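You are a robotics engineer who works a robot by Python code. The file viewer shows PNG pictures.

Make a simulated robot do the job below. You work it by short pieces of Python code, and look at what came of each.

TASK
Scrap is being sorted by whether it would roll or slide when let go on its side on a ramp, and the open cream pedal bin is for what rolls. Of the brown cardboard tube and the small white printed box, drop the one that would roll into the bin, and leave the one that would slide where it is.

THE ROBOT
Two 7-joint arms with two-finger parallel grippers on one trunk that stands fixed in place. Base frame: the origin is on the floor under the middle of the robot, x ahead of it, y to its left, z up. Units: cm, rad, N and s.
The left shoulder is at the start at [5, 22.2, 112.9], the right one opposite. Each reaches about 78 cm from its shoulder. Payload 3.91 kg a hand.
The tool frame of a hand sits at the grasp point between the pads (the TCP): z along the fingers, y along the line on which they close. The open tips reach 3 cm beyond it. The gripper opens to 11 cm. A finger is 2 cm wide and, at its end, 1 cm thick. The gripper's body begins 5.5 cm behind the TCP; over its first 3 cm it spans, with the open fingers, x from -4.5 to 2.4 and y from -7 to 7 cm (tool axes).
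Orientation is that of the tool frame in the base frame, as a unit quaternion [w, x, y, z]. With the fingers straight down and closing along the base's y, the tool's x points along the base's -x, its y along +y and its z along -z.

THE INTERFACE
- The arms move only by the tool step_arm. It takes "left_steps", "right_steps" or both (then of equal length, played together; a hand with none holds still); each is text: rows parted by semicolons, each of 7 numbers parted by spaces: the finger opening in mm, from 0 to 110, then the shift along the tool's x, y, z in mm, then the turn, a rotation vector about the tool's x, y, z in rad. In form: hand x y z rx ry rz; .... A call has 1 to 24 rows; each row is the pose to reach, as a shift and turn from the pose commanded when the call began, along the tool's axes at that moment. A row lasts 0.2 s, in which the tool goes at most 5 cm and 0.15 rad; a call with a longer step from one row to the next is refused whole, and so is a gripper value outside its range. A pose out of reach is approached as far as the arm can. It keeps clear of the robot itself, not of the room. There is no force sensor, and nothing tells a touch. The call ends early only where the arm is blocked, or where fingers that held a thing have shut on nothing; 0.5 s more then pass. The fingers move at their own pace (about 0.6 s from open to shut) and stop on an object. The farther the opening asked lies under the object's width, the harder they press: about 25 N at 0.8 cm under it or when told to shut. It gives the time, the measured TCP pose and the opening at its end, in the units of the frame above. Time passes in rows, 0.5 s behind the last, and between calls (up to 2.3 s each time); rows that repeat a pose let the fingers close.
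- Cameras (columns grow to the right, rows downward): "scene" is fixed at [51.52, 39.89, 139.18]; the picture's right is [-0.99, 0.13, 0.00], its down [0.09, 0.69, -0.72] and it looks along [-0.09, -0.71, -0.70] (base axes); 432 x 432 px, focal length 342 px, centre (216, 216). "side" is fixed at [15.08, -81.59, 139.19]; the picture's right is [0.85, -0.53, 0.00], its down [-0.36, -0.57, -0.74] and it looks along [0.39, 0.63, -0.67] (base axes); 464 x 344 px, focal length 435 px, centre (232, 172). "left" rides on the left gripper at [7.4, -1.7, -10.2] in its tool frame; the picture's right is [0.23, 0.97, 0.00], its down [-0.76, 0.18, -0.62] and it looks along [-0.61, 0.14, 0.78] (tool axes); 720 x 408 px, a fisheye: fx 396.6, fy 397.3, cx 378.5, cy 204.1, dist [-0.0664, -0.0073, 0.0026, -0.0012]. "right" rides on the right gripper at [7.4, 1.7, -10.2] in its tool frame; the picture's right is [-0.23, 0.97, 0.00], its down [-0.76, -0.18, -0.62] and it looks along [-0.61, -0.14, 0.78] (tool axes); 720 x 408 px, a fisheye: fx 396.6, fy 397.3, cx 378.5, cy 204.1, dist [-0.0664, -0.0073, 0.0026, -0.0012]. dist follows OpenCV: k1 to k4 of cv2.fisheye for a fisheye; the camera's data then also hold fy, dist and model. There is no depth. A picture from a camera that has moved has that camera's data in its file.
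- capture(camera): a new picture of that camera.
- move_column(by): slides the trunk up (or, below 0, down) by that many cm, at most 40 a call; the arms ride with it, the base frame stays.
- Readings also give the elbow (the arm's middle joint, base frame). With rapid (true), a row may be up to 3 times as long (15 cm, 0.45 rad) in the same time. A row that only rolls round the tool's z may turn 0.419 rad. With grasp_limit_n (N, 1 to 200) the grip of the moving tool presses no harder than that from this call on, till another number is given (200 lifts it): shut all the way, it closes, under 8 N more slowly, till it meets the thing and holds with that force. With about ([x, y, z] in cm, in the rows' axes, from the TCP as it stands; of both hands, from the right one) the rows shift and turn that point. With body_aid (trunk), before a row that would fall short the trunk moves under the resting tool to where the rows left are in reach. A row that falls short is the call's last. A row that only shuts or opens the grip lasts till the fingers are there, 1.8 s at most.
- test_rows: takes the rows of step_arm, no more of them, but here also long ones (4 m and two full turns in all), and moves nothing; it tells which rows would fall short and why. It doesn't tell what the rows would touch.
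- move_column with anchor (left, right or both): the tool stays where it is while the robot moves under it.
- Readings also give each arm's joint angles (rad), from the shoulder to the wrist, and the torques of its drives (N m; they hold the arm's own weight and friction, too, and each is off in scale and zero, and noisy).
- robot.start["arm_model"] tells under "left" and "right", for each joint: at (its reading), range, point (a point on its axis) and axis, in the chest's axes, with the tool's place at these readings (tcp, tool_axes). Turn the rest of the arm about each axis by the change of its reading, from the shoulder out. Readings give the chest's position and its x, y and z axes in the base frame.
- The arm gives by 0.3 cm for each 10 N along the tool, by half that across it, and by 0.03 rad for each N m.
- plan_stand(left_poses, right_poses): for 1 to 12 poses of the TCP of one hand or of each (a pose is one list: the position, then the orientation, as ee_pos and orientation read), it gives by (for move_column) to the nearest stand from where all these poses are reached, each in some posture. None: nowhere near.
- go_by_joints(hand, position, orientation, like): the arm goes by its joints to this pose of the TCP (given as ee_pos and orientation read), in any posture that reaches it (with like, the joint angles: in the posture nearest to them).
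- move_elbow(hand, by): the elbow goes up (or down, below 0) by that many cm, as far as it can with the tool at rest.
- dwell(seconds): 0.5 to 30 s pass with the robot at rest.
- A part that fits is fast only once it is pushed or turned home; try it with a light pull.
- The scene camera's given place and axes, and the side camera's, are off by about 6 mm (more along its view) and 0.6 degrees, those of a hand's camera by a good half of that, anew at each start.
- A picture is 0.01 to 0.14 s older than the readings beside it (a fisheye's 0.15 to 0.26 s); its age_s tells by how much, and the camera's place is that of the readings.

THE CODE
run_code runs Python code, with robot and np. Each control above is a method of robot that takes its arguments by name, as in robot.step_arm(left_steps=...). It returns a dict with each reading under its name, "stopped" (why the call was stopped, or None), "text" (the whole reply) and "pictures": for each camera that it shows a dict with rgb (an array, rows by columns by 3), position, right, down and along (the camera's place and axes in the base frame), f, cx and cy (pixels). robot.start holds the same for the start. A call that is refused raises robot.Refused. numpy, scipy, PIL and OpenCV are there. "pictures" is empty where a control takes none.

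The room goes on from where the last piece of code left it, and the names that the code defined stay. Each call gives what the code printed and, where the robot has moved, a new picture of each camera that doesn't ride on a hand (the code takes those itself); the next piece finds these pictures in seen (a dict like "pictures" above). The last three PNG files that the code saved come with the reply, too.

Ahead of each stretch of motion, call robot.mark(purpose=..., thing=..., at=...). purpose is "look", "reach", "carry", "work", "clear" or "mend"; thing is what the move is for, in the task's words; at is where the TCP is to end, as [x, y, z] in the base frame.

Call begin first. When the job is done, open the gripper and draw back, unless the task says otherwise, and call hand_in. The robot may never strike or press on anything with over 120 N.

Request:
begin()

```text
The code runs in /workdir/runs/start0.
time_s: 0.0
left_ee_pos: [46.53, -2.58, 100.55]
left_orientation: [0.0, 0.0, 1.0, 0.0]
left_grip_width: 11.01
left_joint angles: [1.576, 0.096, -1.347, 1.314, 1.518, -1.789, 1.215]
left_joint torques: [13.79, 0.57, 5.33, 0.6, 0.18, -0.05, -0.2]
left_elbow: [34.82, 23.22, 113.22]
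right_ee_pos: [29.68, -30.64, 103.36]
right_orientation: [-0.001, 0.0, 1.0, 0.0]
right_grip_width: 11.01
right_joint angles: [-0.148, 1.902, 0.391, 2.293, -1.173, 1.524, -2.337]
right_joint torques: [4.81, 7.44, 4.27, -2.21, 0.05, -0.04, -0.04]
right_elbow: [8.52, -49.94, 123.25]
trunk travel left (down, up): [-37.1, 11.1]
chest position: [0.03, 0.08, 112.93]
chest axes: [[1.0, 0.0, 0.0], [0.0, 1.0, 0.0], [0.0, 0.0, 1.0]]
at 0 s; pictures: scene, side
```

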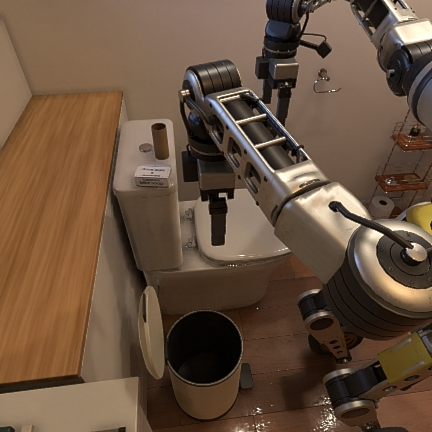

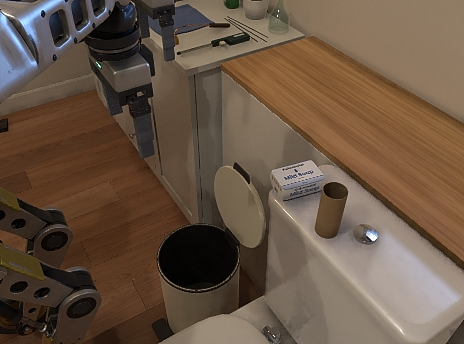

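```python
from PIL import Image
print(robot.start.keys())
P=robot.start['pictures']
for k,v in P.items():
    print(k,{a:b for a,b in v.items() if a!='rgb'})
    im=Image.fromarray(np.array(v['rgb']).astype('uint8')); im.resize((im.width*3,im.height*3),Image.LANCZOS).save(k+'.png')
c=robot.capture(camera='left'); L=c['pictures']['left']
print({a:b for a,b in L.items() if a!='rgb'})
c=robot.capture(camera='right'); Rr=c['pictures']['right']
Image.fromarray(np.vstack([L['rgb'],Rr['rgb']])).save('hands.png')
print(robot.start['arm_model'])
```

```text
dict_keys(['stopped', 'text', 'time_s', 'left_ee_pos', 'left_orientation', 'left_grip_width', 'left_joint angles', 'left_joint torques', 'left_elbow', 'right_ee_pos', 'right_orientation', 'right_grip_width', 'right_joint angles', 'right_joint torques', 'right_elbow', 'trunk travel left (down, up)', 'chest position', 'chest axes', 'pictures', 'arm_model'])
scene {'position': array([ 51.52,  39.89, 139.18]), 'right': array([-0.9921,  0.1255,  0.    ]), 'down': array([ 0.0874,  0.6904, -0.7181]), 'along': array([-0.0902, -0.7124, -0.6959]), 'f': 342.4, 'cx': 216.0, 'cy': 216.0, 'age_s': 0.107}
right {'position': array([ 22.39, -28.8 , 113.53]), 'right': array([ 2.279e-01,  9.736e-01, -1.000e-04]), 'down': array([ 0.7619, -0.1783,  0.6226]), 'along': array([ 0.6062, -0.1419, -0.7825]), 'f': 396.6, 'cx': 378.5, 'cy': 204.1, 'fy': 397.3, 'dist': array([-0.0664, -0.0073,  0.0026, -0.0012]), 'model': 'fisheye', 'age_s': 0.186}
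left {'position': array([ 39.07,  -4.19, 110.81]), 'right': array([-0.2291,  0.9734,  0.0017]), 'down': array([0.7616, 0.1781, 0.6232]), 'along': array([ 0.6064,  0.144 , -0.7821]), 'f': 396.6, 'cx': 378.5, 'cy': 204.1, 'fy': 397.3, 'dist': array([-0.0664, -0.0073,  0.0026, -0.0012]), 'model': 'fisheye', 'age_s': 0.243}
side {'position': array([ 15.08, -81.59, 139.19]), 'right': array([ 0.8479, -0.5302,  0.    ]), 'down': array([-0.3568, -0.5706, -0.7397]), 'along': array([ 0.3922,  0.6271, -0.673 ]), 'f': 435.3, 'cx': 232.0, 'cy': 172.0, 'age_s': 0.098}
{'position': array([ 39.07,  -4.19, 110.81]), 'right': array([-0.2291,  0.9734,  0.0017]), 'down': array([0.7616, 0.1781, 0.6232]), 'along': array([ 0.6064,  0.144 , -0.7821]), 'f': 396.6, 'cx': 378.5, 'cy': 204.1, 'fy': 397.3, 'dist': array([-0.0664, -0.0073,  0.0026, -0.0012]), 'model': 'fisheye', 'age_s': 0.243}
{'left': {'at': [1.57568, 0.09547, -1.34774, 1.31493, 1.51826, -1.78826, 1.21545], 'range': [[-1.15192, 2.96706], [-0.40143, 2.56563], [-2.56563, 2.56563], [0.03491, 2.51327], [-2.86234, 2.86234], [-2.00713, 2.00713], [-3.00197, 3.00197]], 'point': [[5.0, 15.78, 0.0], [5.0, 22.22, 0.0], [13.89, 23.07, 0.04], [34.81, 23.12, 0.59], [39.83, 15.36, 2.47], [46.5, -2.56, 6.69], [46.5, -2.56, 1.19]], 'axis': [[0.0, -1.0, 0.0], [-0.0049, 0.0, 1.0], [-0.9954, -0.0953, -0.0048], [0.0258, -0.2201, -0.9751], [-0.3408, 0.9151, -0.2156], [-0.9371, -0.349, 0.0002], [0.0002, -0.0001, 1.0]], 'slides': [False, False, False, False, False, False, False], 'tcp': [46.5, -2.56, -12.31], 'tool_axes': [[-1.0, -0.0011, 0.0002], [-0.0011, 1.0, 0.0001], [-0.0002, 0.0001, -1.0]]}, 'right': {'at': [-0.14748, 1.90206, 0.39165, 2.29406, -1.17234, 1.52332, -2.33734], 'range': [[-1.15192, 2.96706], [-0.40143, 2.56563], [-2.56563, 2.56563], [0.03491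, 2.51327], [-2.86234, 2.86234], [-2.00713, 2.00713], [-3.00197, 3.00197]], 'point': [[5.0, -15.78, 0.0], [5.0, -22.22, 0.0], [5.43, -30.67, 2.87], [8.36, -50.12, 10.01], [16.1, -44.75, 10.36], [29.68, -30.67, 9.43], [29.68, -30.67, 3.93]], 'axis': [[0.0, -1.0, 0.0], [-0.9891, 0.0, 0.147], [0.0478, -0.9457, 0.3216], [-0.2491, 0.3006, 0.9207], [0.6935, 0.7189, -0.0471], [-0.7197, 0.6943, 0.0], [0.0003, 0.0003, -1.0]], 'slides': [False, False, False, False, False, False, False], 'tcp': [29.69, -30.66, -9.57], 'tool_axes': [[-1.0, 0.0009, -0.0003], [0.0009, 1.0, 0.0003], [0.0003, 0.0003, -1.0]]}}
at 0 s; pictures: scene.png, side.png, hands.png
```

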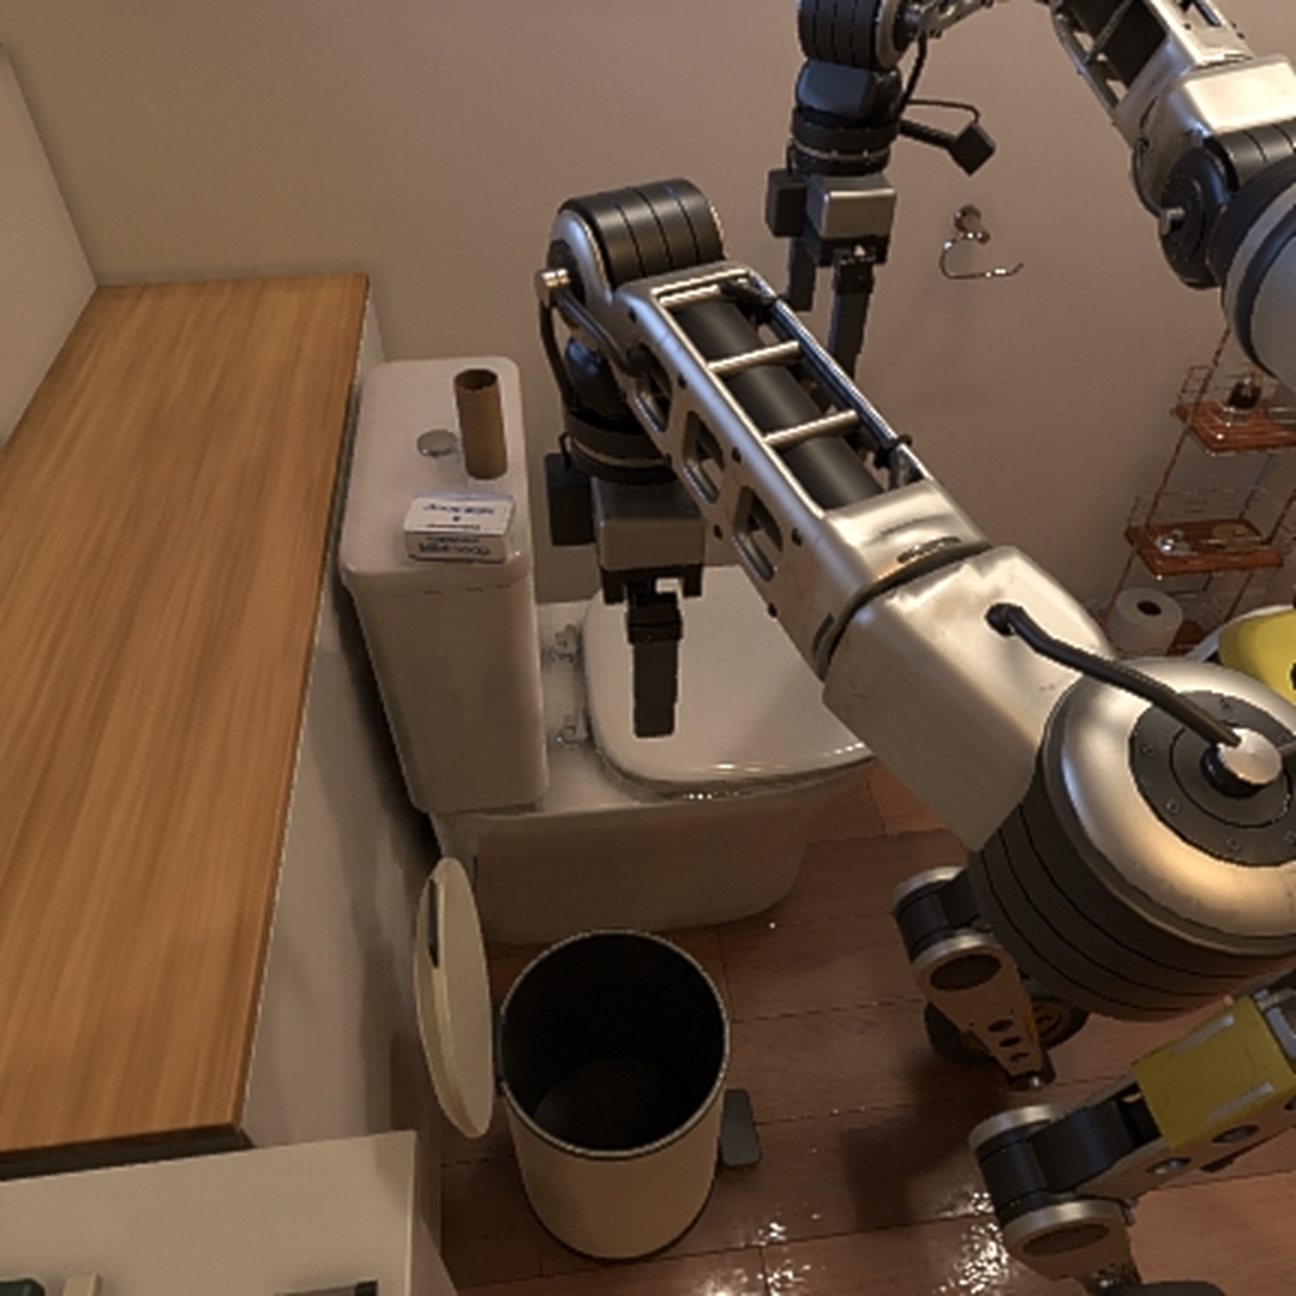

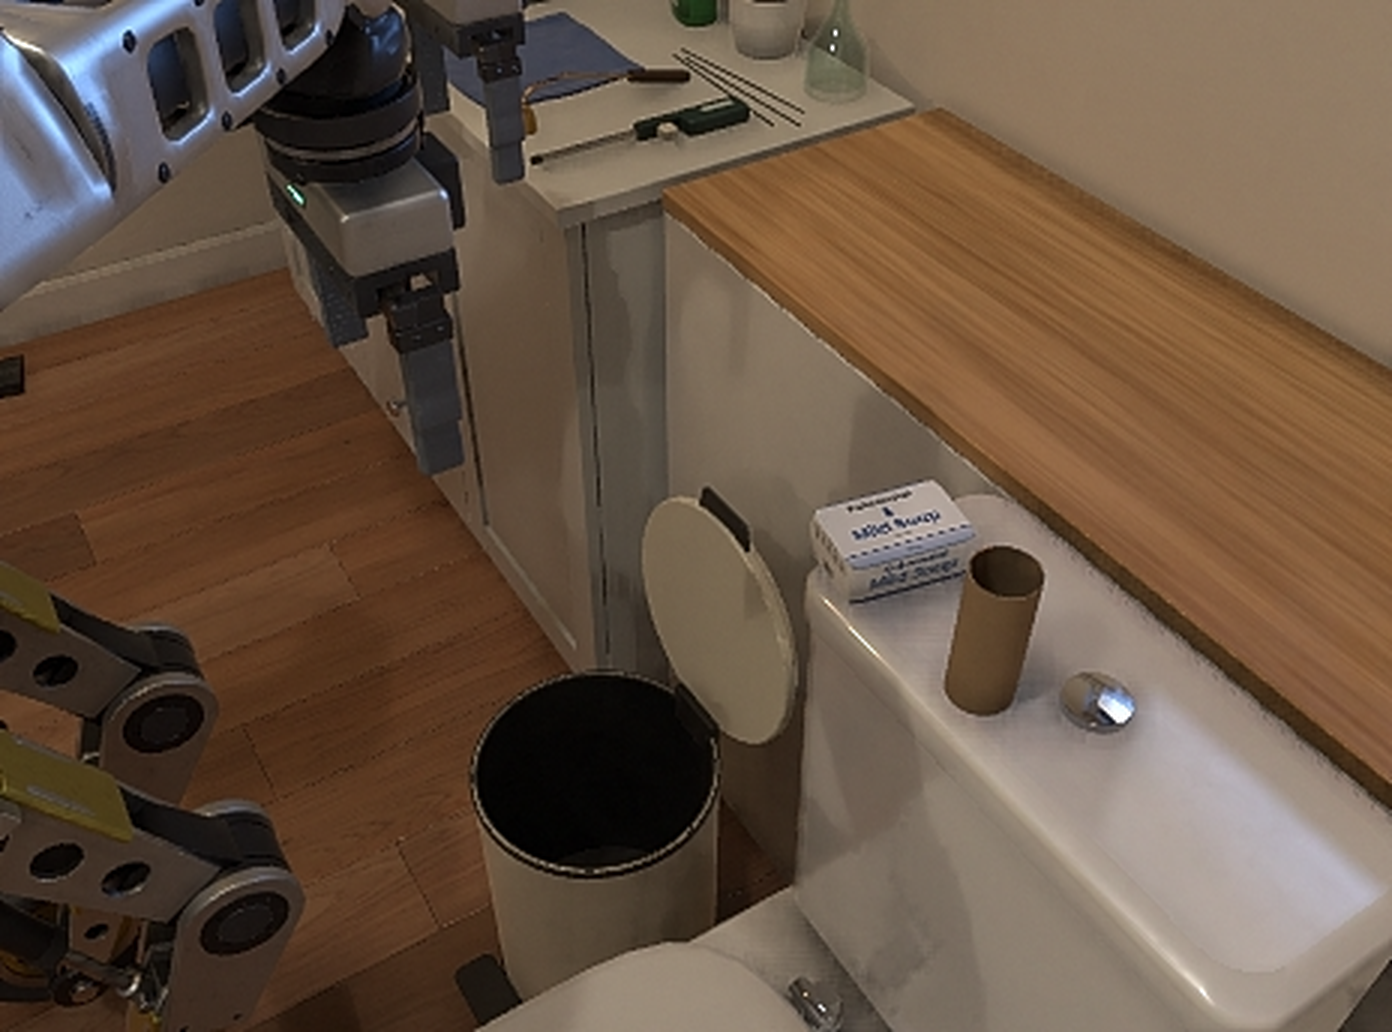

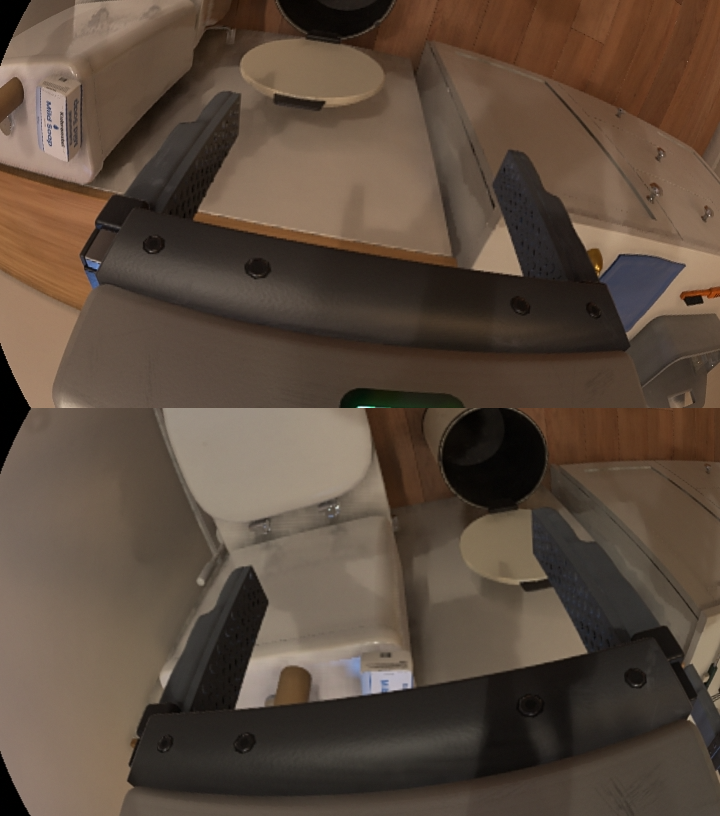

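```python
import cv2
from scipy.optimize import least_squares
from scipy.spatial.transform import Rotation as Rot
def ray(c,u,v):
    if c.get('model')=='fisheye':
        K=np.array([[c['f'],0,c['cx']],[0,c['fy'],c['cy']],[0,0,1.]])
        x,y=cv2.fisheye.undistortPoints(np.array([[[u,v]]],float),K,np.array(c['dist'],float)).ravel()
    else: x,y=(u-c['cx'])/c['f'],(v-c['cy'])/c['f']
    d=x*c['right']+y*c['down']+c['along']; return np.array(c['position']),d/np.linalg.norm(d)
def proj(c,p):
    p=np.atleast_2d(p)-c['position']; q=np.c_[p@c['right'],p@c['down'],p@c['along']]
    if c.get('model')=='fisheye':
        r=np.hypot(q[:,0],q[:,1]); t=np.arctan2(r,q[:,2]); k=c['dist']
        td=t*(1+k[0]*t**2+k[1]*t**4+k[2]*t**6+k[3]*t**8)
        return np.c_[c['cx']+c['f']*td*q[:,0]/r,c['cy']+c['fy']*td*q[:,1]/r]
    return np.c_[c['cx']+c['f']*q[:,0]/q[:,2],c['cy']+c['f']*q[:,1]/q[:,2]]
def tri(*rs):
    A=sum(np.eye(3)-np.outer(d,d) for o,d in rs); b=sum((np.eye(3)-np.outer(d,d))@o for o,d in rs)
    p=np.linalg.solve(A,b); return p.round(2),[round(float(np.linalg.norm(np.cross(p-o,d))),2) for o,d in rs]
S,D=P['scene'],P['side']
def t2(a,b): return tri(ray(S,a[0]/3,a[1]/3),ray(D,b[0]/3,b[1]/3))
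print('tube top',t2((476,380),(1006,571)))
print('tube bot',t2((487,467),(979,690)))
print('button',t2((437,441),(1097,698)))
print('bin',t2((614,1042),(595,772)))
print('box top',t2((460,515),(893,522)))
print('lid top',t2((434,922),(725,515)))
def crop(c,box,s,name):
    im=Image.fromarray(c['rgb']).crop(box); im.resize((im.width*s,im.height*s),Image.BICUBIC).save(name)
crop(S,(120,110,190,200),12,'a.png'); crop(D,(260,150,390,255),9,'b.png')
# bin rim
sp=np.array([(614,930),(500,1040),(728,1040),(620,1157),(545,958),(700,970),(530,1115),(700,1120)])/3
dp=np.array([(600,672),(471,770),(720,765),(585,877),(510,700),(505,848),(675,845)])/3
def res(x):
    r=[]
    for c,ps in((S,sp),(D,dp)):
        for u,v in ps:
            o,d=ray(c,u,v); p=o+d*(x[2]-o[2])/d[2]; r.append(np.hypot(*(p[:2]-x[:2]))-x[3])
    return r
s=least_squares(res,[50,5,30,10]); print(s.x,s.fun.round(2))
```

```text
tube top (array([ 56.23, -48.11,  89.87]), [0.51, 0.51])
tube bot (array([ 56.2 , -48.18,  80.1 ]), [0.56, 0.56])
button (array([ 61.19, -52.58,  80.71]), [0.56, 0.56])
bin (array([48.67, -9.42, 32.97]), [0.26, 0.26])
box top (array([ 58.57, -36.41,  83.13]), [0.43, 0.43])
lid top (array([63.68, -9.29, 60.24]), [0.28, 0.28])
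[48.5426714  -9.62606785 34.23722165 12.19266859] [ 0.26  0.14 -0.49  0.07 -0.03 -0.47 -0.32 -0.03 -0.07  0.17 -0.03  0.36
  0.39  0.22 -0.17]
at 0 s; pictures: a.png, b.png
```

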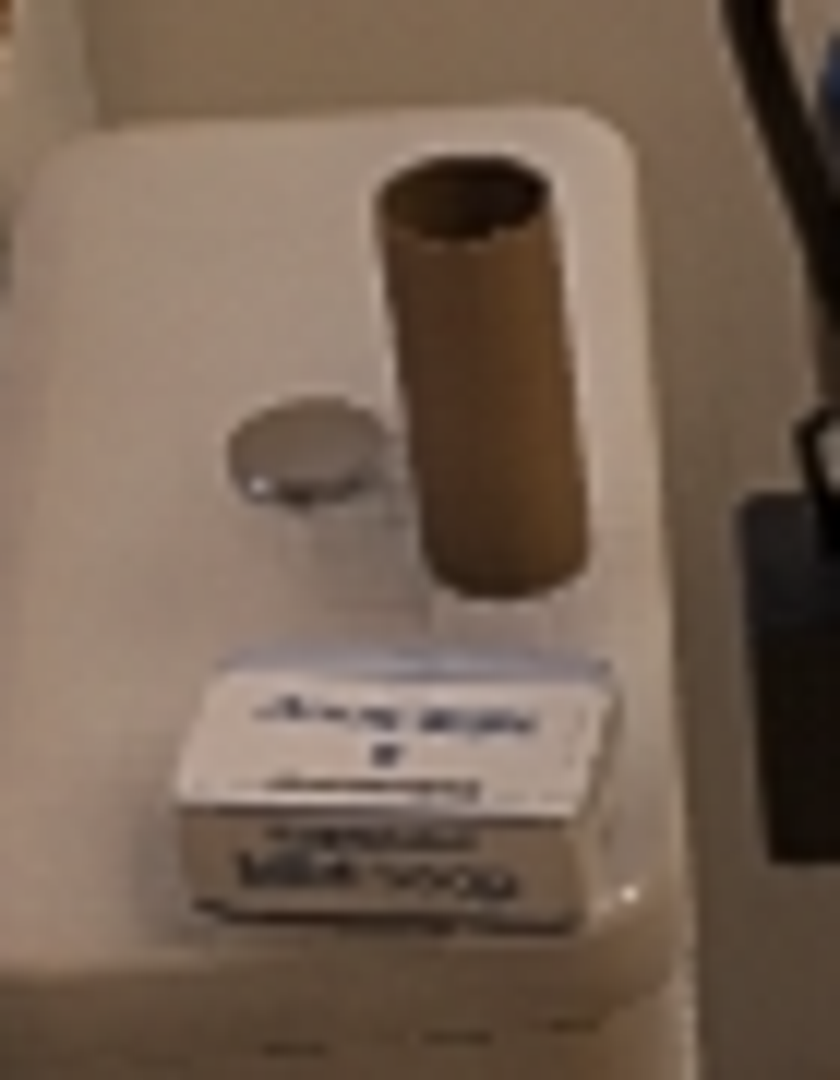

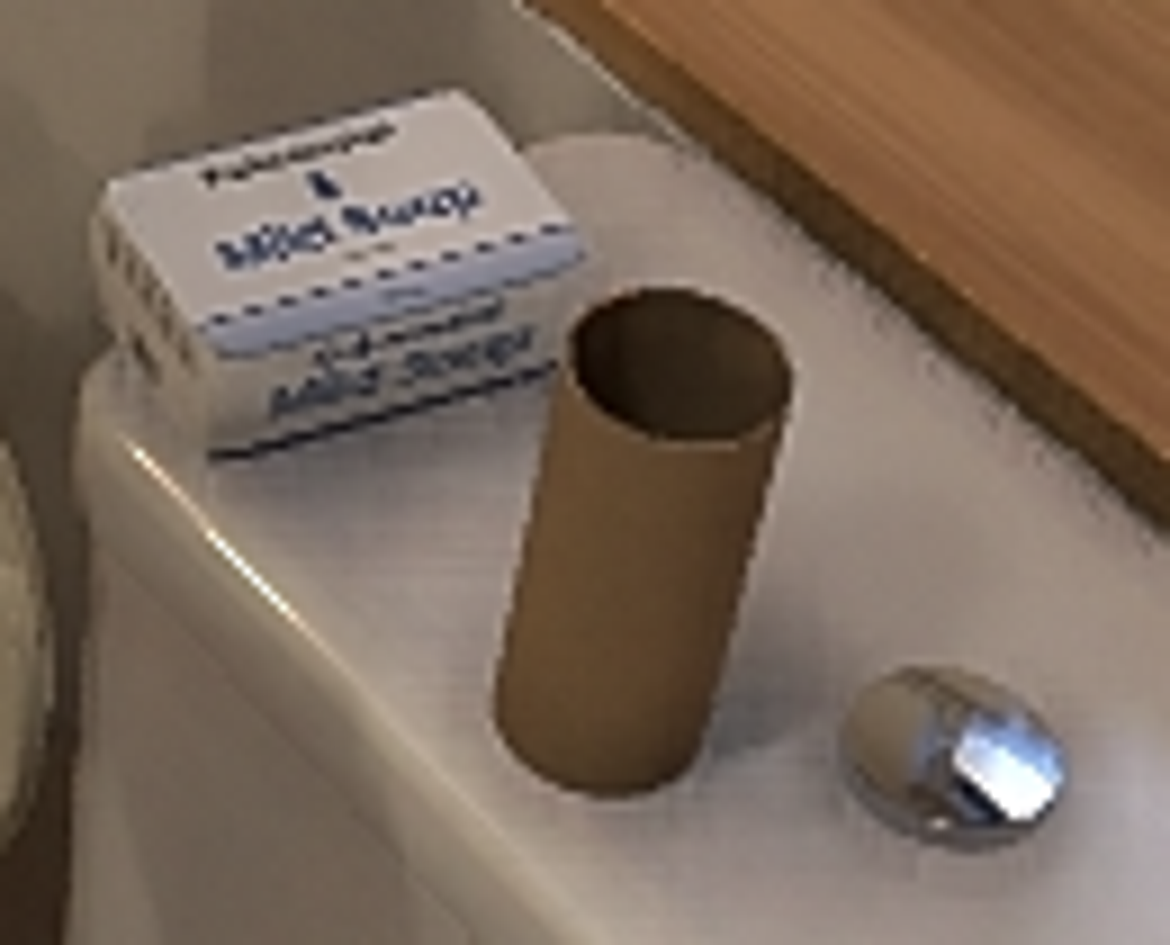

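```python
print('knees',t2((965,965),(243,900)),t2((1060,1230),(165,700)))
print('cab corner',t2((415,1133),(560,212)),'ledge corner',t2((243,1125),(665,190)))
def onz(c,u,v,z):
    o,d=ray(c,u,v); return (o+d*(z-o[2])/d[2]).round(1)
print('tank',[onz(D,u/3,v/3,79.5) for u,v in[(808,585),(1000,790),(1210,1010),(980,495)]],[onz(S,u/3,v/3,79.5) for u,v in[(530,570),(345,575),(518,360)]])
def q2R(q): return Rot.from_quat([q[1],q[2],q[3],q[0]])
def R2q(R): x,y,z,w=R.as_quat(); return [w,x,y,z]
R0=q2R([0,0,1,0])
def ori(yaw,tilt): return Rot.from_euler('z',yaw,degrees=True)*Rot.from_euler('y',-tilt,degrees=True)*R0
cur_p=np.array(robot.start['right_ee_pos']); cur_R=q2R(robot.start['right_orientation'])
def rows(ps):
    return '; '.join(' '.join(f'{x:.4f}' for x in [g,*(10*cur_R.inv().apply(np.array(p)-cur_p)),*(cur_R.inv()*R).as_rotvec()]) for g,p,R in ps)
from math import comb
def bez(ctrl,R1,g0,g1,n):
    C=np.array([cur_p]+list(ctrl),float); m=len(C)-1; t=np.linspace(0,1,400)
    B=sum(comb(m,i)*(t**i*(1-t)**(m-i))[:,None]*C[i] for i in range(m+1))
    s=np.r_[0,np.cumsum(np.linalg.norm(np.diff(B,axis=0),axis=1))]
    w=np.minimum(1,np.minimum(np.arange(n)+.7,n-np.arange(n)-.3)/2.5); f=np.cumsum(w)/w.sum()
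    rv=(cur_R.inv()*R1).as_rotvec()
    return [(g0+(g1-g0)*a,np.array([np.interp(a*s[-1],s,B[:,k]) for k in range(3)]),cur_R*Rot.from_rotvec(rv*a)) for a in f]
G=np.array([56.2,-48.1,87.0]); Rg=ori(-25,30); zt=Rg.apply([0,0,1]); print(zt)
pre=G-9*zt
path=bez([pre-7*zt,pre],Rg,110,85,11)
print(pre, robot.test_rows(right_steps=rows(path+[(85,G,Rg)]))['text'])
Rb=ori(5,30)
print(robot.test_rows(right_steps=rows([(85,pre,Rg),(85,G,Rg),(85,G+[-3,1,6],Rg),(85,[44,-36,88],ori(-15,30)),(85,[44,-24,72],ori(-5,30)),(85,[48,-10.5,56],Rb)]))['text'])
print(robot.plan_stand(right_poses=[[48,-10.5,39]+R2q(Rb)])['text'])
```

```text
knees (array([13.14, -9.82, 40.64]), [1.27, 1.27]) (array([13.64, 15.49, 40.91]), [1.18, 1.18])
cab corner (array([61.55, 15.94, 79.28]), [0.16, 0.16]) ledge corner (array([71.46, 14.2 , 79.36]), [0.09, 0.09])
tank [array([ 52.5, -35.4,  79.5]), array([ 52.2, -53.9,  79.5]), array([ 52.1, -68.9,  79.5]), array([ 67.7, -34.6,  79.5])] [array([ 53.1, -32.6,  79.5]), array([ 69.7, -34. ,  79.5]), array([ 52.8, -71.4,  79.5])]
[ 0.45315389 -0.21130913 -0.8660254 ]
[ 52.12161496 -46.19821782  94.79422863] every row is in reach
right hand would fall short: row 5, 6 (row 5: joint 1, 2 at its end (1 is at the shoulder); short by 7.9 cm and 0.07 rad; another posture of the arm reaches the last pose; with body_aid the robot looks for a place from which the rows are in reach)
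by: -20.0
at 0 s; pictures: scene, side
```

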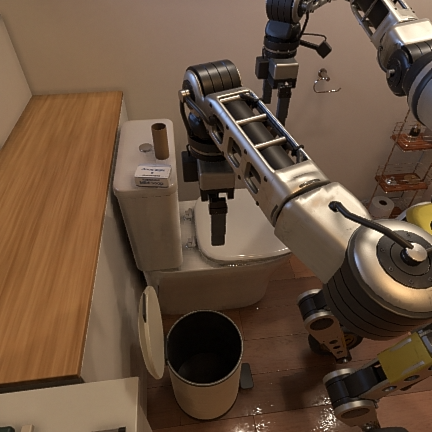

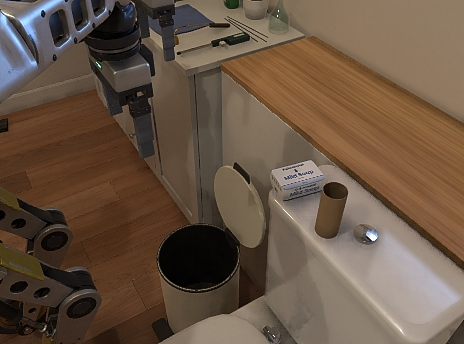

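```python
M=robot.start['arm_model']['right']; CH=np.array(robot.start['chest position'])
at=np.array(M['at']); rng=np.array(M['range']); pts=np.array(M['point']); ax=np.array(M['axis']); ax/=np.linalg.norm(ax,axis=1)[:,None]
def fk(q):
    R=np.eye(3); t=np.zeros(3); J=[]
    for i in range(7):
        J.append(R@pts[i]+t+CH)
        Ri=Rot.from_rotvec(ax[i]*(q[i]-at[i])).as_matrix(); t=t+R@(pts[i]-Ri@pts[i]); R=R@Ri
    return R@np.array(M['tcp'])+t+CH, Rot.from_matrix(R@np.array(M['tool_axes']).T), np.array(J)
def ik(p,R,q0,ez=None):
    def f(q):
        a,b,J=fk(q); r=[a-p,30*(b.inv()*R).as_rotvec(),0.05*(q-q0)]
        if ez is not None: r.append([0.1*(J[3][2]-ez)])
        return np.concatenate(r)
    s=least_squares(f,np.clip(q0,rng[:,0]+.02,rng[:,1]-.02),bounds=(rng[:,0]+.01,rng[:,1]-.01)); return s.x,np.linalg.norm(s.fun[:6])
np.set_printoptions(precision=2,suppress=True,linewidth=160)
for yaw,tilt in[(-25,30),(-10,30),(0,30),(-10,40)]:
    R=ori(yaw,tilt); z=R.apply([0,0,1]); print('==',yaw,tilt)
    for ez in(112,106,102):
        q,e=ik(G-9*z,R,np.array([1.0,1.0,1.2,1.3,-1.2,1.3,-2.5]),ez); print(ez,q,round(e,2),fk(q)[2][3])
        if ez==106:
            for a in np.linspace(0,1,6):
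                p_,R_,J=fk(at+(q-at)*a); print('     ',p_,R_.apply([0,0,1]),J[3])
            for p_,R_ in[(G,R),([44,-36,88],ori(yaw*.6,tilt)),([44,-24,72],ori(0,tilt)),([48,-10.5,59],ori(10,tilt))]:
                q,e=ik(np.array(p_),R_,q); print('   ->',p_,q,round(e,2),fk(q)[2][[3,5]].ravel())
```

```text
== -25 30
112 [ 1.46  1.27 -1.48  1.61 -1.99  1.19 -2.28] 0.0 [ 15.72 -49.97 111.89]
106 [ 0.89  1.17 -0.73  1.61 -2.17  1.38 -2.4 ] 0.0 [ 15.96 -49.01 105.96]
      [ 29.72 -30.58 103.36] [ 0.  0. -1.] [  8.39 -50.04 122.94]
      [ 34.6  -36.07 103.07] [ 0.18  0.02 -0.98] [  6.66 -51.34 118.82]
      [ 38.67 -41.08 101.47] [ 0.3   0.01 -0.95] [  6.69 -51.89 114.43]
      [ 42.66 -44.59  98.87] [ 0.37 -0.04 -0.93] [  8.47 -51.67 110.44]
      [ 47.09 -46.22  96.25] [ 0.42 -0.11 -0.9 ] [ 11.72 -50.69 107.46]
      [ 52.12 -46.2   94.79] [ 0.45 -0.21 -0.87] [ 15.96 -49.01 105.96]
   -> [ 56.2 -48.1  87. ] [ 0.86  1.01 -0.79  1.31 -2.25  1.19 -2.5 ] 0.0 [ 18.83 -46.6  102.89  47.58 -44.09 103.45]
   -> [44, -36, 88] [ 0.65  1.31 -0.84  2.08 -2.29  1.23 -2.09] 0.0 [ 11.56 -50.52 106.49  34.82 -33.54 104.45]
   -> [44, -24, 72] [ 0.49  0.9  -1.08  1.85 -2.73  1.05 -2.1 ] 0.0 [ 15.32 -44.29  95.81  34.5  -24.    88.45]
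   -> [48, -10.5, 59] [ 0.64  0.36 -1.41  1.15 -2.85  0.74 -2.07] 0.0 [ 22.42 -30.85  90.31  38.64 -12.15  75.45]
102 [ 0.7   1.04 -0.41  1.61 -2.31  1.51 -2.5 ] 0.0 [ 16.66 -47.34 101.99]
== -10 30
112 [ 1.42  1.33 -1.45  1.57 -1.84  1.08 -2.67] 0.0 [ 13.97 -50.58 111.87]
106 [ 0.78  1.21 -0.61  1.57 -2.02  1.29 -2.75] 0.0 [ 14.31 -49.62 105.97]
      [ 29.72 -30.58 103.36] [ 0.  0. -1.] [  8.39 -50.04 122.94]
      [ 34.81 -35.55 103.39] [ 0.18  0.05 -0.98] [  6.76 -51.28 119.09]
      [ 39.06 -40.48 102.21] [ 0.32  0.06 -0.95] [  6.62 -51.86 114.97]
      [ 43.02 -44.37  99.9 ] [ 0.4   0.03 -0.91] [  7.97 -51.77 111.1 ]
      [ 47.18 -46.66  97.11] [ 0.46 -0.02 -0.89] [ 10.64 -51.02 107.96]
      [ 51.77 -47.32  94.79] [ 0.49 -0.09 -0.87] [ 14.31 -49.62 105.97]
   -> [ 56.2 -48.1  87. ] [ 0.79  1.02 -0.68  1.29 -2.12  1.13 -2.86] 0.0 [ 18.   -46.84 102.37  46.84 -46.46 103.45]
   -> [44, -36, 88] [ 0.54  1.34 -0.73  2.07 -2.22  1.14 -2.29] 0.0 [ 10.48 -50.8  106.68  34.55 -35.01 104.45]
   -> [44, -24, 72] [ 0.41  0.86 -0.96  1.85 -2.75  1.07 -2.17] 0.0 [ 14.26 -43.68  94.47  34.5  -24.    88.45]
   -> [48, -10.5, 59] [ 0.64  0.36 -1.41  1.15 -2.85  0.74 -2.07] 0.0 [ 22.41 -30.84  90.3   38.64 -12.15  75.45]
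102 [ 0.62  1.07 -0.29  1.57 -2.16  1.43 -2.83] 0.0 [ 15.16 -47.98 101.99]
== 0 30
112 [ 1.41  1.35 -1.43  1.51 -1.7   1.04 -2.95] 0.0 [ 13.46 -50.74 111.85]
106 [ 0.83  1.26 -0.68  1.51 -1.87  1.21 -2.99] 0.06 [ 13.68 -50.1  107.15]
      [ 29.72 -30.58 103.36] [ 0.  0. -1.] [  8.39 -50.04 122.94]
      [ 34.84 -35.36 103.5 ] [ 0.17  0.08 -0.98] [  6.69 -51.22 119.36]
      [ 39.15 -40.27 102.41] [ 0.31  0.1  -0.94] [  6.46 -51.83 115.49]
      [ 43.13 -44.31 100.14] [ 0.41  0.1  -0.91] [  7.68 -51.83 111.86]
      [ 47.24 -46.9   97.28] [ 0.46  0.06 -0.88] [ 10.19 -51.25 108.94]
      [ 51.69 -48.06  94.79] [ 0.5  -0.   -0.87] [ 13.68 -50.1  107.15]
   -> [ 56.2 -48.1  87. ] [ 1.52  1.15 -1.84  1.26 -1.57  0.75 -2.99] 0.33 [ 18.94 -48.5  111.76  46.57 -47.79 103.44]
   -> [44, -36, 88] [ 1.52  1.42 -1.82  2.06 -2.11  0.92 -2.31] 0.0 [ 11.25 -51.3  112.13  34.5  -36.   104.45]
   -> [44, -24, 72] [ 1.06  0.94 -1.8   1.85 -2.7   0.9  -1.72] 0.0 [ 21.39 -45.1  103.17  34.5  -24.    88.45]
   -> [48, -10.5, 59] [ 0.87  0.35 -1.82  1.15 -2.76  0.67 -1.76] 0.0 [ 26.52 -30.6   94.05  38.64 -12.15  75.45]
102 [ 0.78  1.24 -0.6   1.52 -1.9   1.24 -2.99] 0.21 [ 13.75 -49.92 106.43]
== -10 40
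112 [ 1.31  1.45 -1.43  1.74 -2.02  0.86 -2.5 ] 0.0 [ 10.53 -51.44 111.77]
106 [ 0.43  1.31 -0.38  1.74 -2.12  1.05 -2.63] 0.0 [ 10.28 -50.67 105.98]
      [ 29.72 -30.58 103.36] [ 0.  0. -1.] [  8.39 -50.04 122.94]
      [ 34.97 -34.44 102.73] [ 0.19  0.05 -0.98] [  7.19 -51.14 119.58]
      [ 39.47 -38.69 101.48] [ 0.36  0.04 -0.93] [  6.77 -51.76 116.  ]
      [ 43.38 -42.6   99.45] [ 0.48  0.   -0.88] [  7.17 -51.89 112.41]
      [ 46.95 -45.54  96.8 ] [ 0.57 -0.05 -0.82] [  8.37 -51.52 109.  ]
      [ 50.5  -47.1   93.89] [ 0.63 -0.11 -0.77] [ 10.28 -50.67 105.98]
   -> [ 56.2 -48.1  87. ] [ 0.59  1.04 -0.51  1.41 -2.25  0.97 -2.8 ] 0.0 [ 15.35 -47.25 100.56  44.17 -45.98 101.55]
   -> [44, -36, 88] [ 0.22  1.36 -0.5   2.15 -2.46  1.   -2.17] 0.0 [  8.32 -51.03 106.27  31.85 -34.73 102.55]
   -> [44, -24, 72] [ 0.43  0.93 -1.04  1.87 -2.85  0.94 -2.06] 2.29 [ 13.97 -44.91  95.86  33.39 -25.1   87.87]
   -> [48, -10.5, 59] [ 1.17  0.09 -2.56  1.14 -2.85  0.63 -0.92] 2.46 [ 31.75 -23.6   99.75  37.36 -10.86  74.47]
102 [ 0.31  1.16 -0.14  1.74 -2.2   1.18 -2.72] 0.0 [ 10.67 -49.31 101.99]
at 0 s; pictures: none, as the robot has not moved
```

```python
def upd(r):
    global cur_p,cur_R
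    cur_p=np.array(r['right_ee_pos']); cur_R=q2R(r['right_orientation']); print(r['text'])
robot.mark(purpose='reach',thing='brown cardboard tube',at=G.tolist())
r=robot.go_by_joints(hand='right',position=pre.tolist(),orientation=[float(x) for x in R2q(Rg)],like=[0.89,1.17,-0.73,1.61,-2.17,1.38,-2.4]); upd(r)
H=robot.capture(camera='right')['pictures']['right']
def over(c,ctr,rad,zs,s,name):
    im=cv2.resize(c['rgb'],None,fx=s,fy=s,interpolation=cv2.INTER_CUBIC); a=np.linspace(0,2*np.pi,30)
    for z in zs:
        for u,v in proj(c,np.c_[ctr[0]+rad*np.cos(a),ctr[1]+rad*np.sin(a),z+0*a]): cv2.circle(im,(int(u*s),int(v*s)),1,(0,255,0),-1)
    Image.fromarray(im).save(name)
over(H,G,2.1,[80,89.9],2,'h.png')
```

```text
time_s: 2.5
left_ee_pos: [46.53, -2.57, 100.55]
left_orientation: [0.0, 0.0, 1.0, 0.0]
left_grip_width: 11.01
left_joint angles: [1.576, 0.096, -1.347, 1.314, 1.518, -1.789, 1.215]
left_joint torques: [13.73, 0.58, 5.15, 0.57, 0.18, -0.03, -0.29]
left_elbow: [34.82, 23.22, 113.22]
right_ee_pos: [52.18, -46.24, 94.79]
right_orientation: [0.252, 0.21, 0.943, -0.057]
right_grip_width: 11.01
right_joint angles: [0.906, 1.168, -0.752, 1.609, -2.168, 1.384, -2.391]
right_joint torques: [9.31, 5.58, 5.82, 1.35, -0.31, -0.47, -0.06]
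right_elbow: [16.0, -49.18, 106.25]
trunk travel left (down, up): [-37.1, 11.1]
chest position: [0.03, 0.08, 112.92]
chest axes: [[1.0, 0.0, 0.0], [0.0, 1.0, 0.0], [0.0, 0.0, 1.0]]
at 2 s; pictures: scene, side, h.png
```

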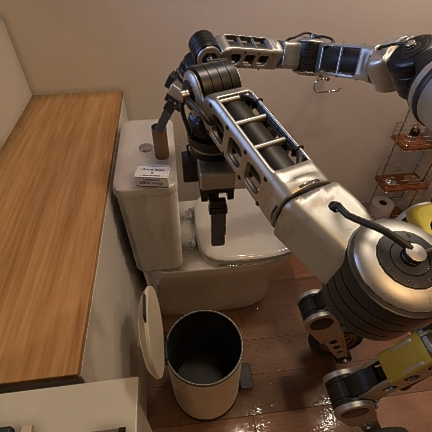

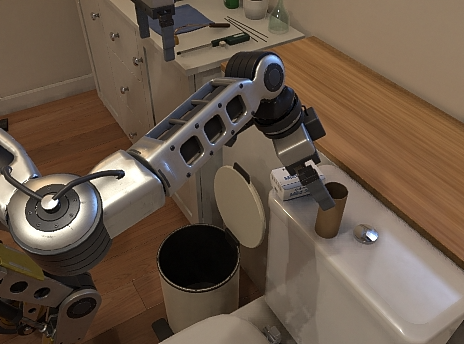

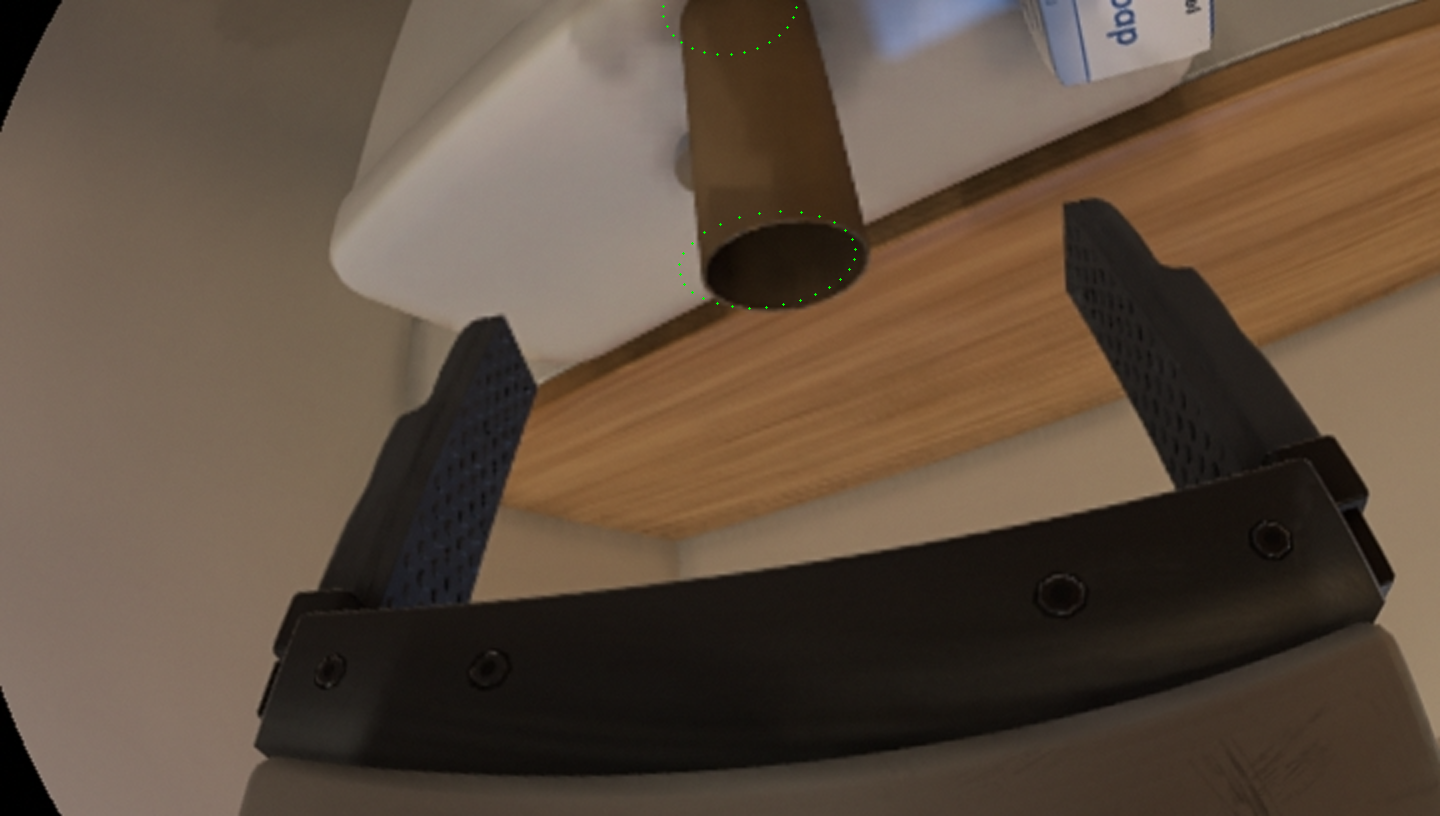

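```python
print(2*proj(H,cur_p+cur_R.apply([[1,-5.5,3],[-1,-5.5,3],[1,5.5,3],[-1,5.5,3]])))
print(tri(ray(H,786/2,265/2),ray(S,476/3,380/3),ray(D,1006/3,571/3)), onz(H,393,132.5,89.9), onz(H,393,132.5,89.5))
print(tri(ray(H,745/2,22/2),ray(Rr,295,676-408)),tri(ray(H,745/2,22/2),ray(L,14,89)))
for yb in(-25,-10):
  print(robot.test_rows(right_steps=rows([(85,G,Rg),(85,G+[-3,1,6],Rg),(85,[44,-36,88],Rg),(85,[44,-24,72],ori(yb,30)),(85,[48,-10.5,60],ori(yb,30))]))['text'])
```

```text
[[ 477.8   304.67]
 [ 514.49  381.37]
 [1027.61  189.76]
 [1033.52  280.29]]
(array([ 56.32, -47.93,  89.9 ]), [0.22, 0.46, 0.58]) [ 56.5 -47.8  89.9] [ 57.1 -48.1  89.5]
(array([ 59.29, -49.46,  76.82]), [0.0, 0.0]) (array([ 55.99, -47.73,  80.27]), [0.67, 0.67])
every row is in reach
every row is in reach
at 2 s; pictures: scene, side
```

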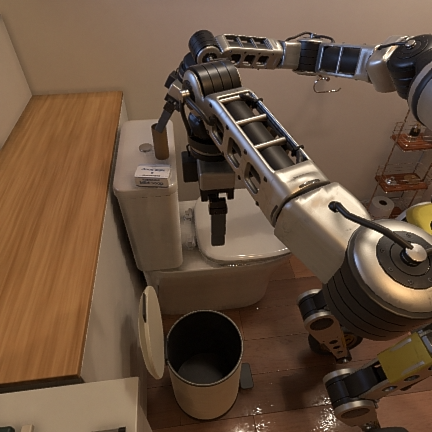

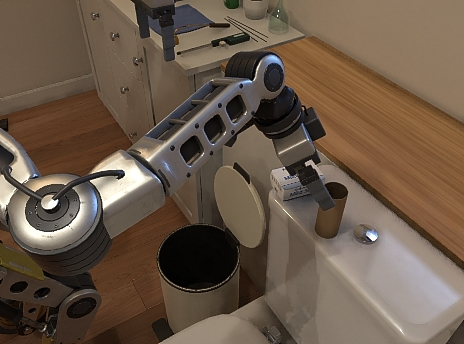

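```python
robot.mark(purpose='reach',thing='brown cardboard tube',at=G.tolist())
path=bez([G],Rg,100,68,5)+[(0,G,Rg)]
r=robot.step_arm(right_steps=rows(path),grasp_limit_n=8); upd(r)
H=robot.capture(camera='right')['pictures']['right']; Image.fromarray(H['rgb']).save('h.png')
```

```text
time_s: 7.5
left_ee_pos: [46.53, -2.58, 100.55]
left_orientation: [0.0, 0.0, 1.0, 0.0]
left_grip_width: 11.01
left_joint angles: [1.576, 0.096, -1.347, 1.314, 1.518, -1.789, 1.215]
left_joint torques: [13.81, 0.69, 4.96, 0.64, 0.17, -0.09, -0.26]
left_elbow: [34.82, 23.22, 113.22]
right_ee_pos: [56.15, -47.97, 87.01]
right_orientation: [0.254, 0.207, 0.943, -0.055]
right_grip_width: 3.97
right_joint angles: [0.867, 1.021, -0.813, 1.323, -2.243, 1.175, -2.494]
right_joint torques: [11.09, 6.01, 5.42, 1.63, -0.24, -0.46, -0.06]
right_elbow: [18.87, -46.81, 103.04]
right joints allow a turn about the tool's z of: [5.934, -0.524]
trunk travel left (down, up): [-37.1, 11.1]
chest position: [0.03, 0.08, 112.92]
chest axes: [[1.0, 0.0, 0.0], [0.0, 1.0, 0.0], [0.0, 0.0, 1.0]]
at 8 s; pictures: scene, side, h.png
```

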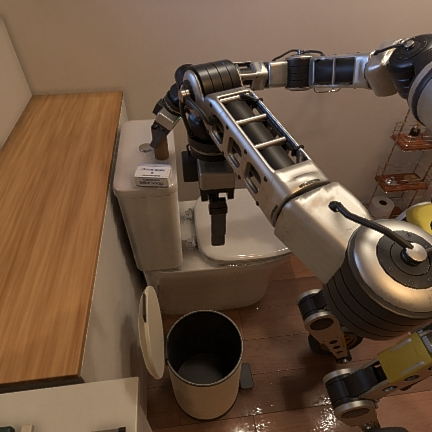

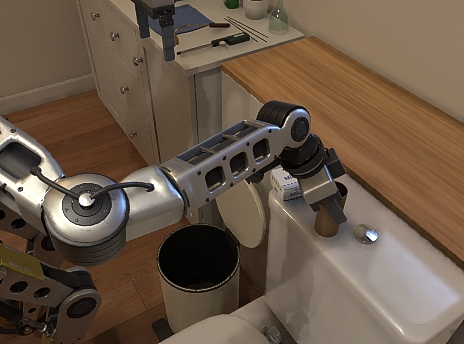

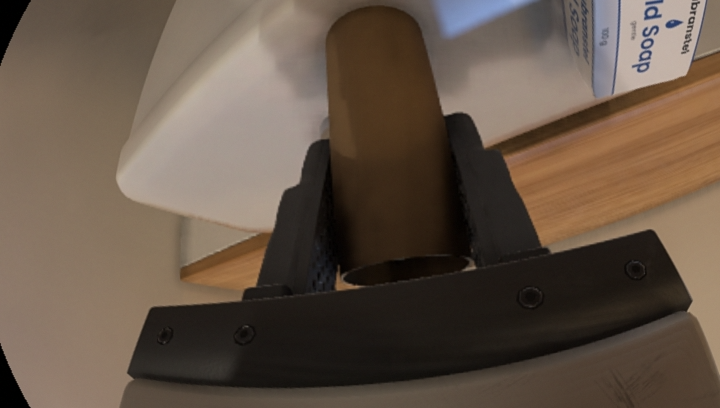

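```python
def ony(c,u,v,y):
    o,d=ray(c,u/3,v/3); return (o+d*(y-o[1])/d[1]).round(1)
for y in(-13,-16):
    print('side right leg',y,[ony(D,u,v,y) for u,v in[(243,920),(57,858),(0,835),(215,1030)]])
for y in(8,11):
    print('side left leg',y,[ony(D,u,v,y) for u,v in[(163,720),(57,670),(0,640),(130,790)]])
for y in(-8,-11):
    print('scene right leg',y,[ony(S,u,v,y) for u,v in[(965,968),(1030,1080),(1040,1020)]])
for y in(14,17):
    print('scene left leg',y,[ony(S,u,v,y) for u,v in[(1060,1238),(1235,1135),(1115,1285)]])
crop(S,(280,260,432,432),6,'a.png'); crop(D,(0,170,130,344),6,'b.png')
B=np.array([47.5,-10.3,56.]); Rb=ori(-5,30)
path=bez([G+[-1,0,11],[38,-44,104],[41,-27,76],[46,-12,66],B],Rb,0,0,20)
for g,p,R in path: print(p)
print(robot.test_rows(right_steps=rows(path))['text'])
for z in(54,52,50): print(z,robot.test_rows(right_steps=rows(path+[(0,[47.5,-10.3,z],Rb)]))['text'])
```

```text
side right leg -13 [array([ 13.7, -13. ,  41.7]), array([  4.3, -13. ,  58.5]), array([  2. , -13. ,  63.2]), array([  8.1, -13. ,  28.6])]
side right leg -16 [array([ 13.8, -16. ,  46. ]), array([  4.7, -16. ,  62.1]), array([  2.6, -16. ,  66.5]), array([  8.4, -16. ,  33.4])]
side left leg 8 [array([13.9,  8. , 45.5]), array([ 8. ,  8. , 56.1]), array([ 5.3,  8. , 61.4]), array([ 9. ,  8. , 38.5])]
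side left leg 11 [array([13.9, 11. , 42.4]), array([ 7.8, 11. , 53.3]), array([ 5. , 11. , 58.7]), array([ 8.8, 11. , 35.2])]
scene right leg -8 [array([13. , -8. , 43.1]), array([-2.4, -8. , 11.9]), array([ 1. , -8. , 28.7])]
scene right leg -11 [array([ 10.6, -11. ,  37.1]), array([ -5.7, -11. ,   3.9]), array([ -2.2, -11. ,  21.8])]
scene left leg 14 [array([ 8.8, 14. , 31.1]), array([ 0.7, 14. , 53.6]), array([-4. , 14. ,  9.1])]
scene left leg 17 [array([13.8, 17. , 43.6]), array([ 6.5, 17. , 63.5]), array([ 2.5, 17. , 24.2])]
[ 56.   -47.97  88.03]
[ 55.2 -47.8  90.4]
[ 53.04 -46.96  93.22]
[ 50.17 -45.14  94.52]
[ 47.63 -42.58  93.94]
[ 45.85 -39.86  92.22]
[ 44.69 -37.17  89.98]
[ 43.96 -34.55  87.5 ]
[ 43.54 -31.98  84.88]
[ 43.36 -29.46  82.19]
[ 43.37 -26.98  79.46]
[ 43.55 -24.54  76.7 ]
[ 43.86 -22.14  73.92]
[ 44.3  -19.78  71.12]
[ 44.83 -17.47  68.29]
[ 45.46 -15.25  65.41]
[ 46.15 -13.17  62.45]
[ 46.88 -11.39  59.3 ]
[ 47.34 -10.52  57.  ]
[ 47.5 -10.3  56. ]
every row is in reach
54 every row is in reach
52 every row is in reach
50 every row is in reach
at 8 s; pictures: scene, side, a.png, b.png
```

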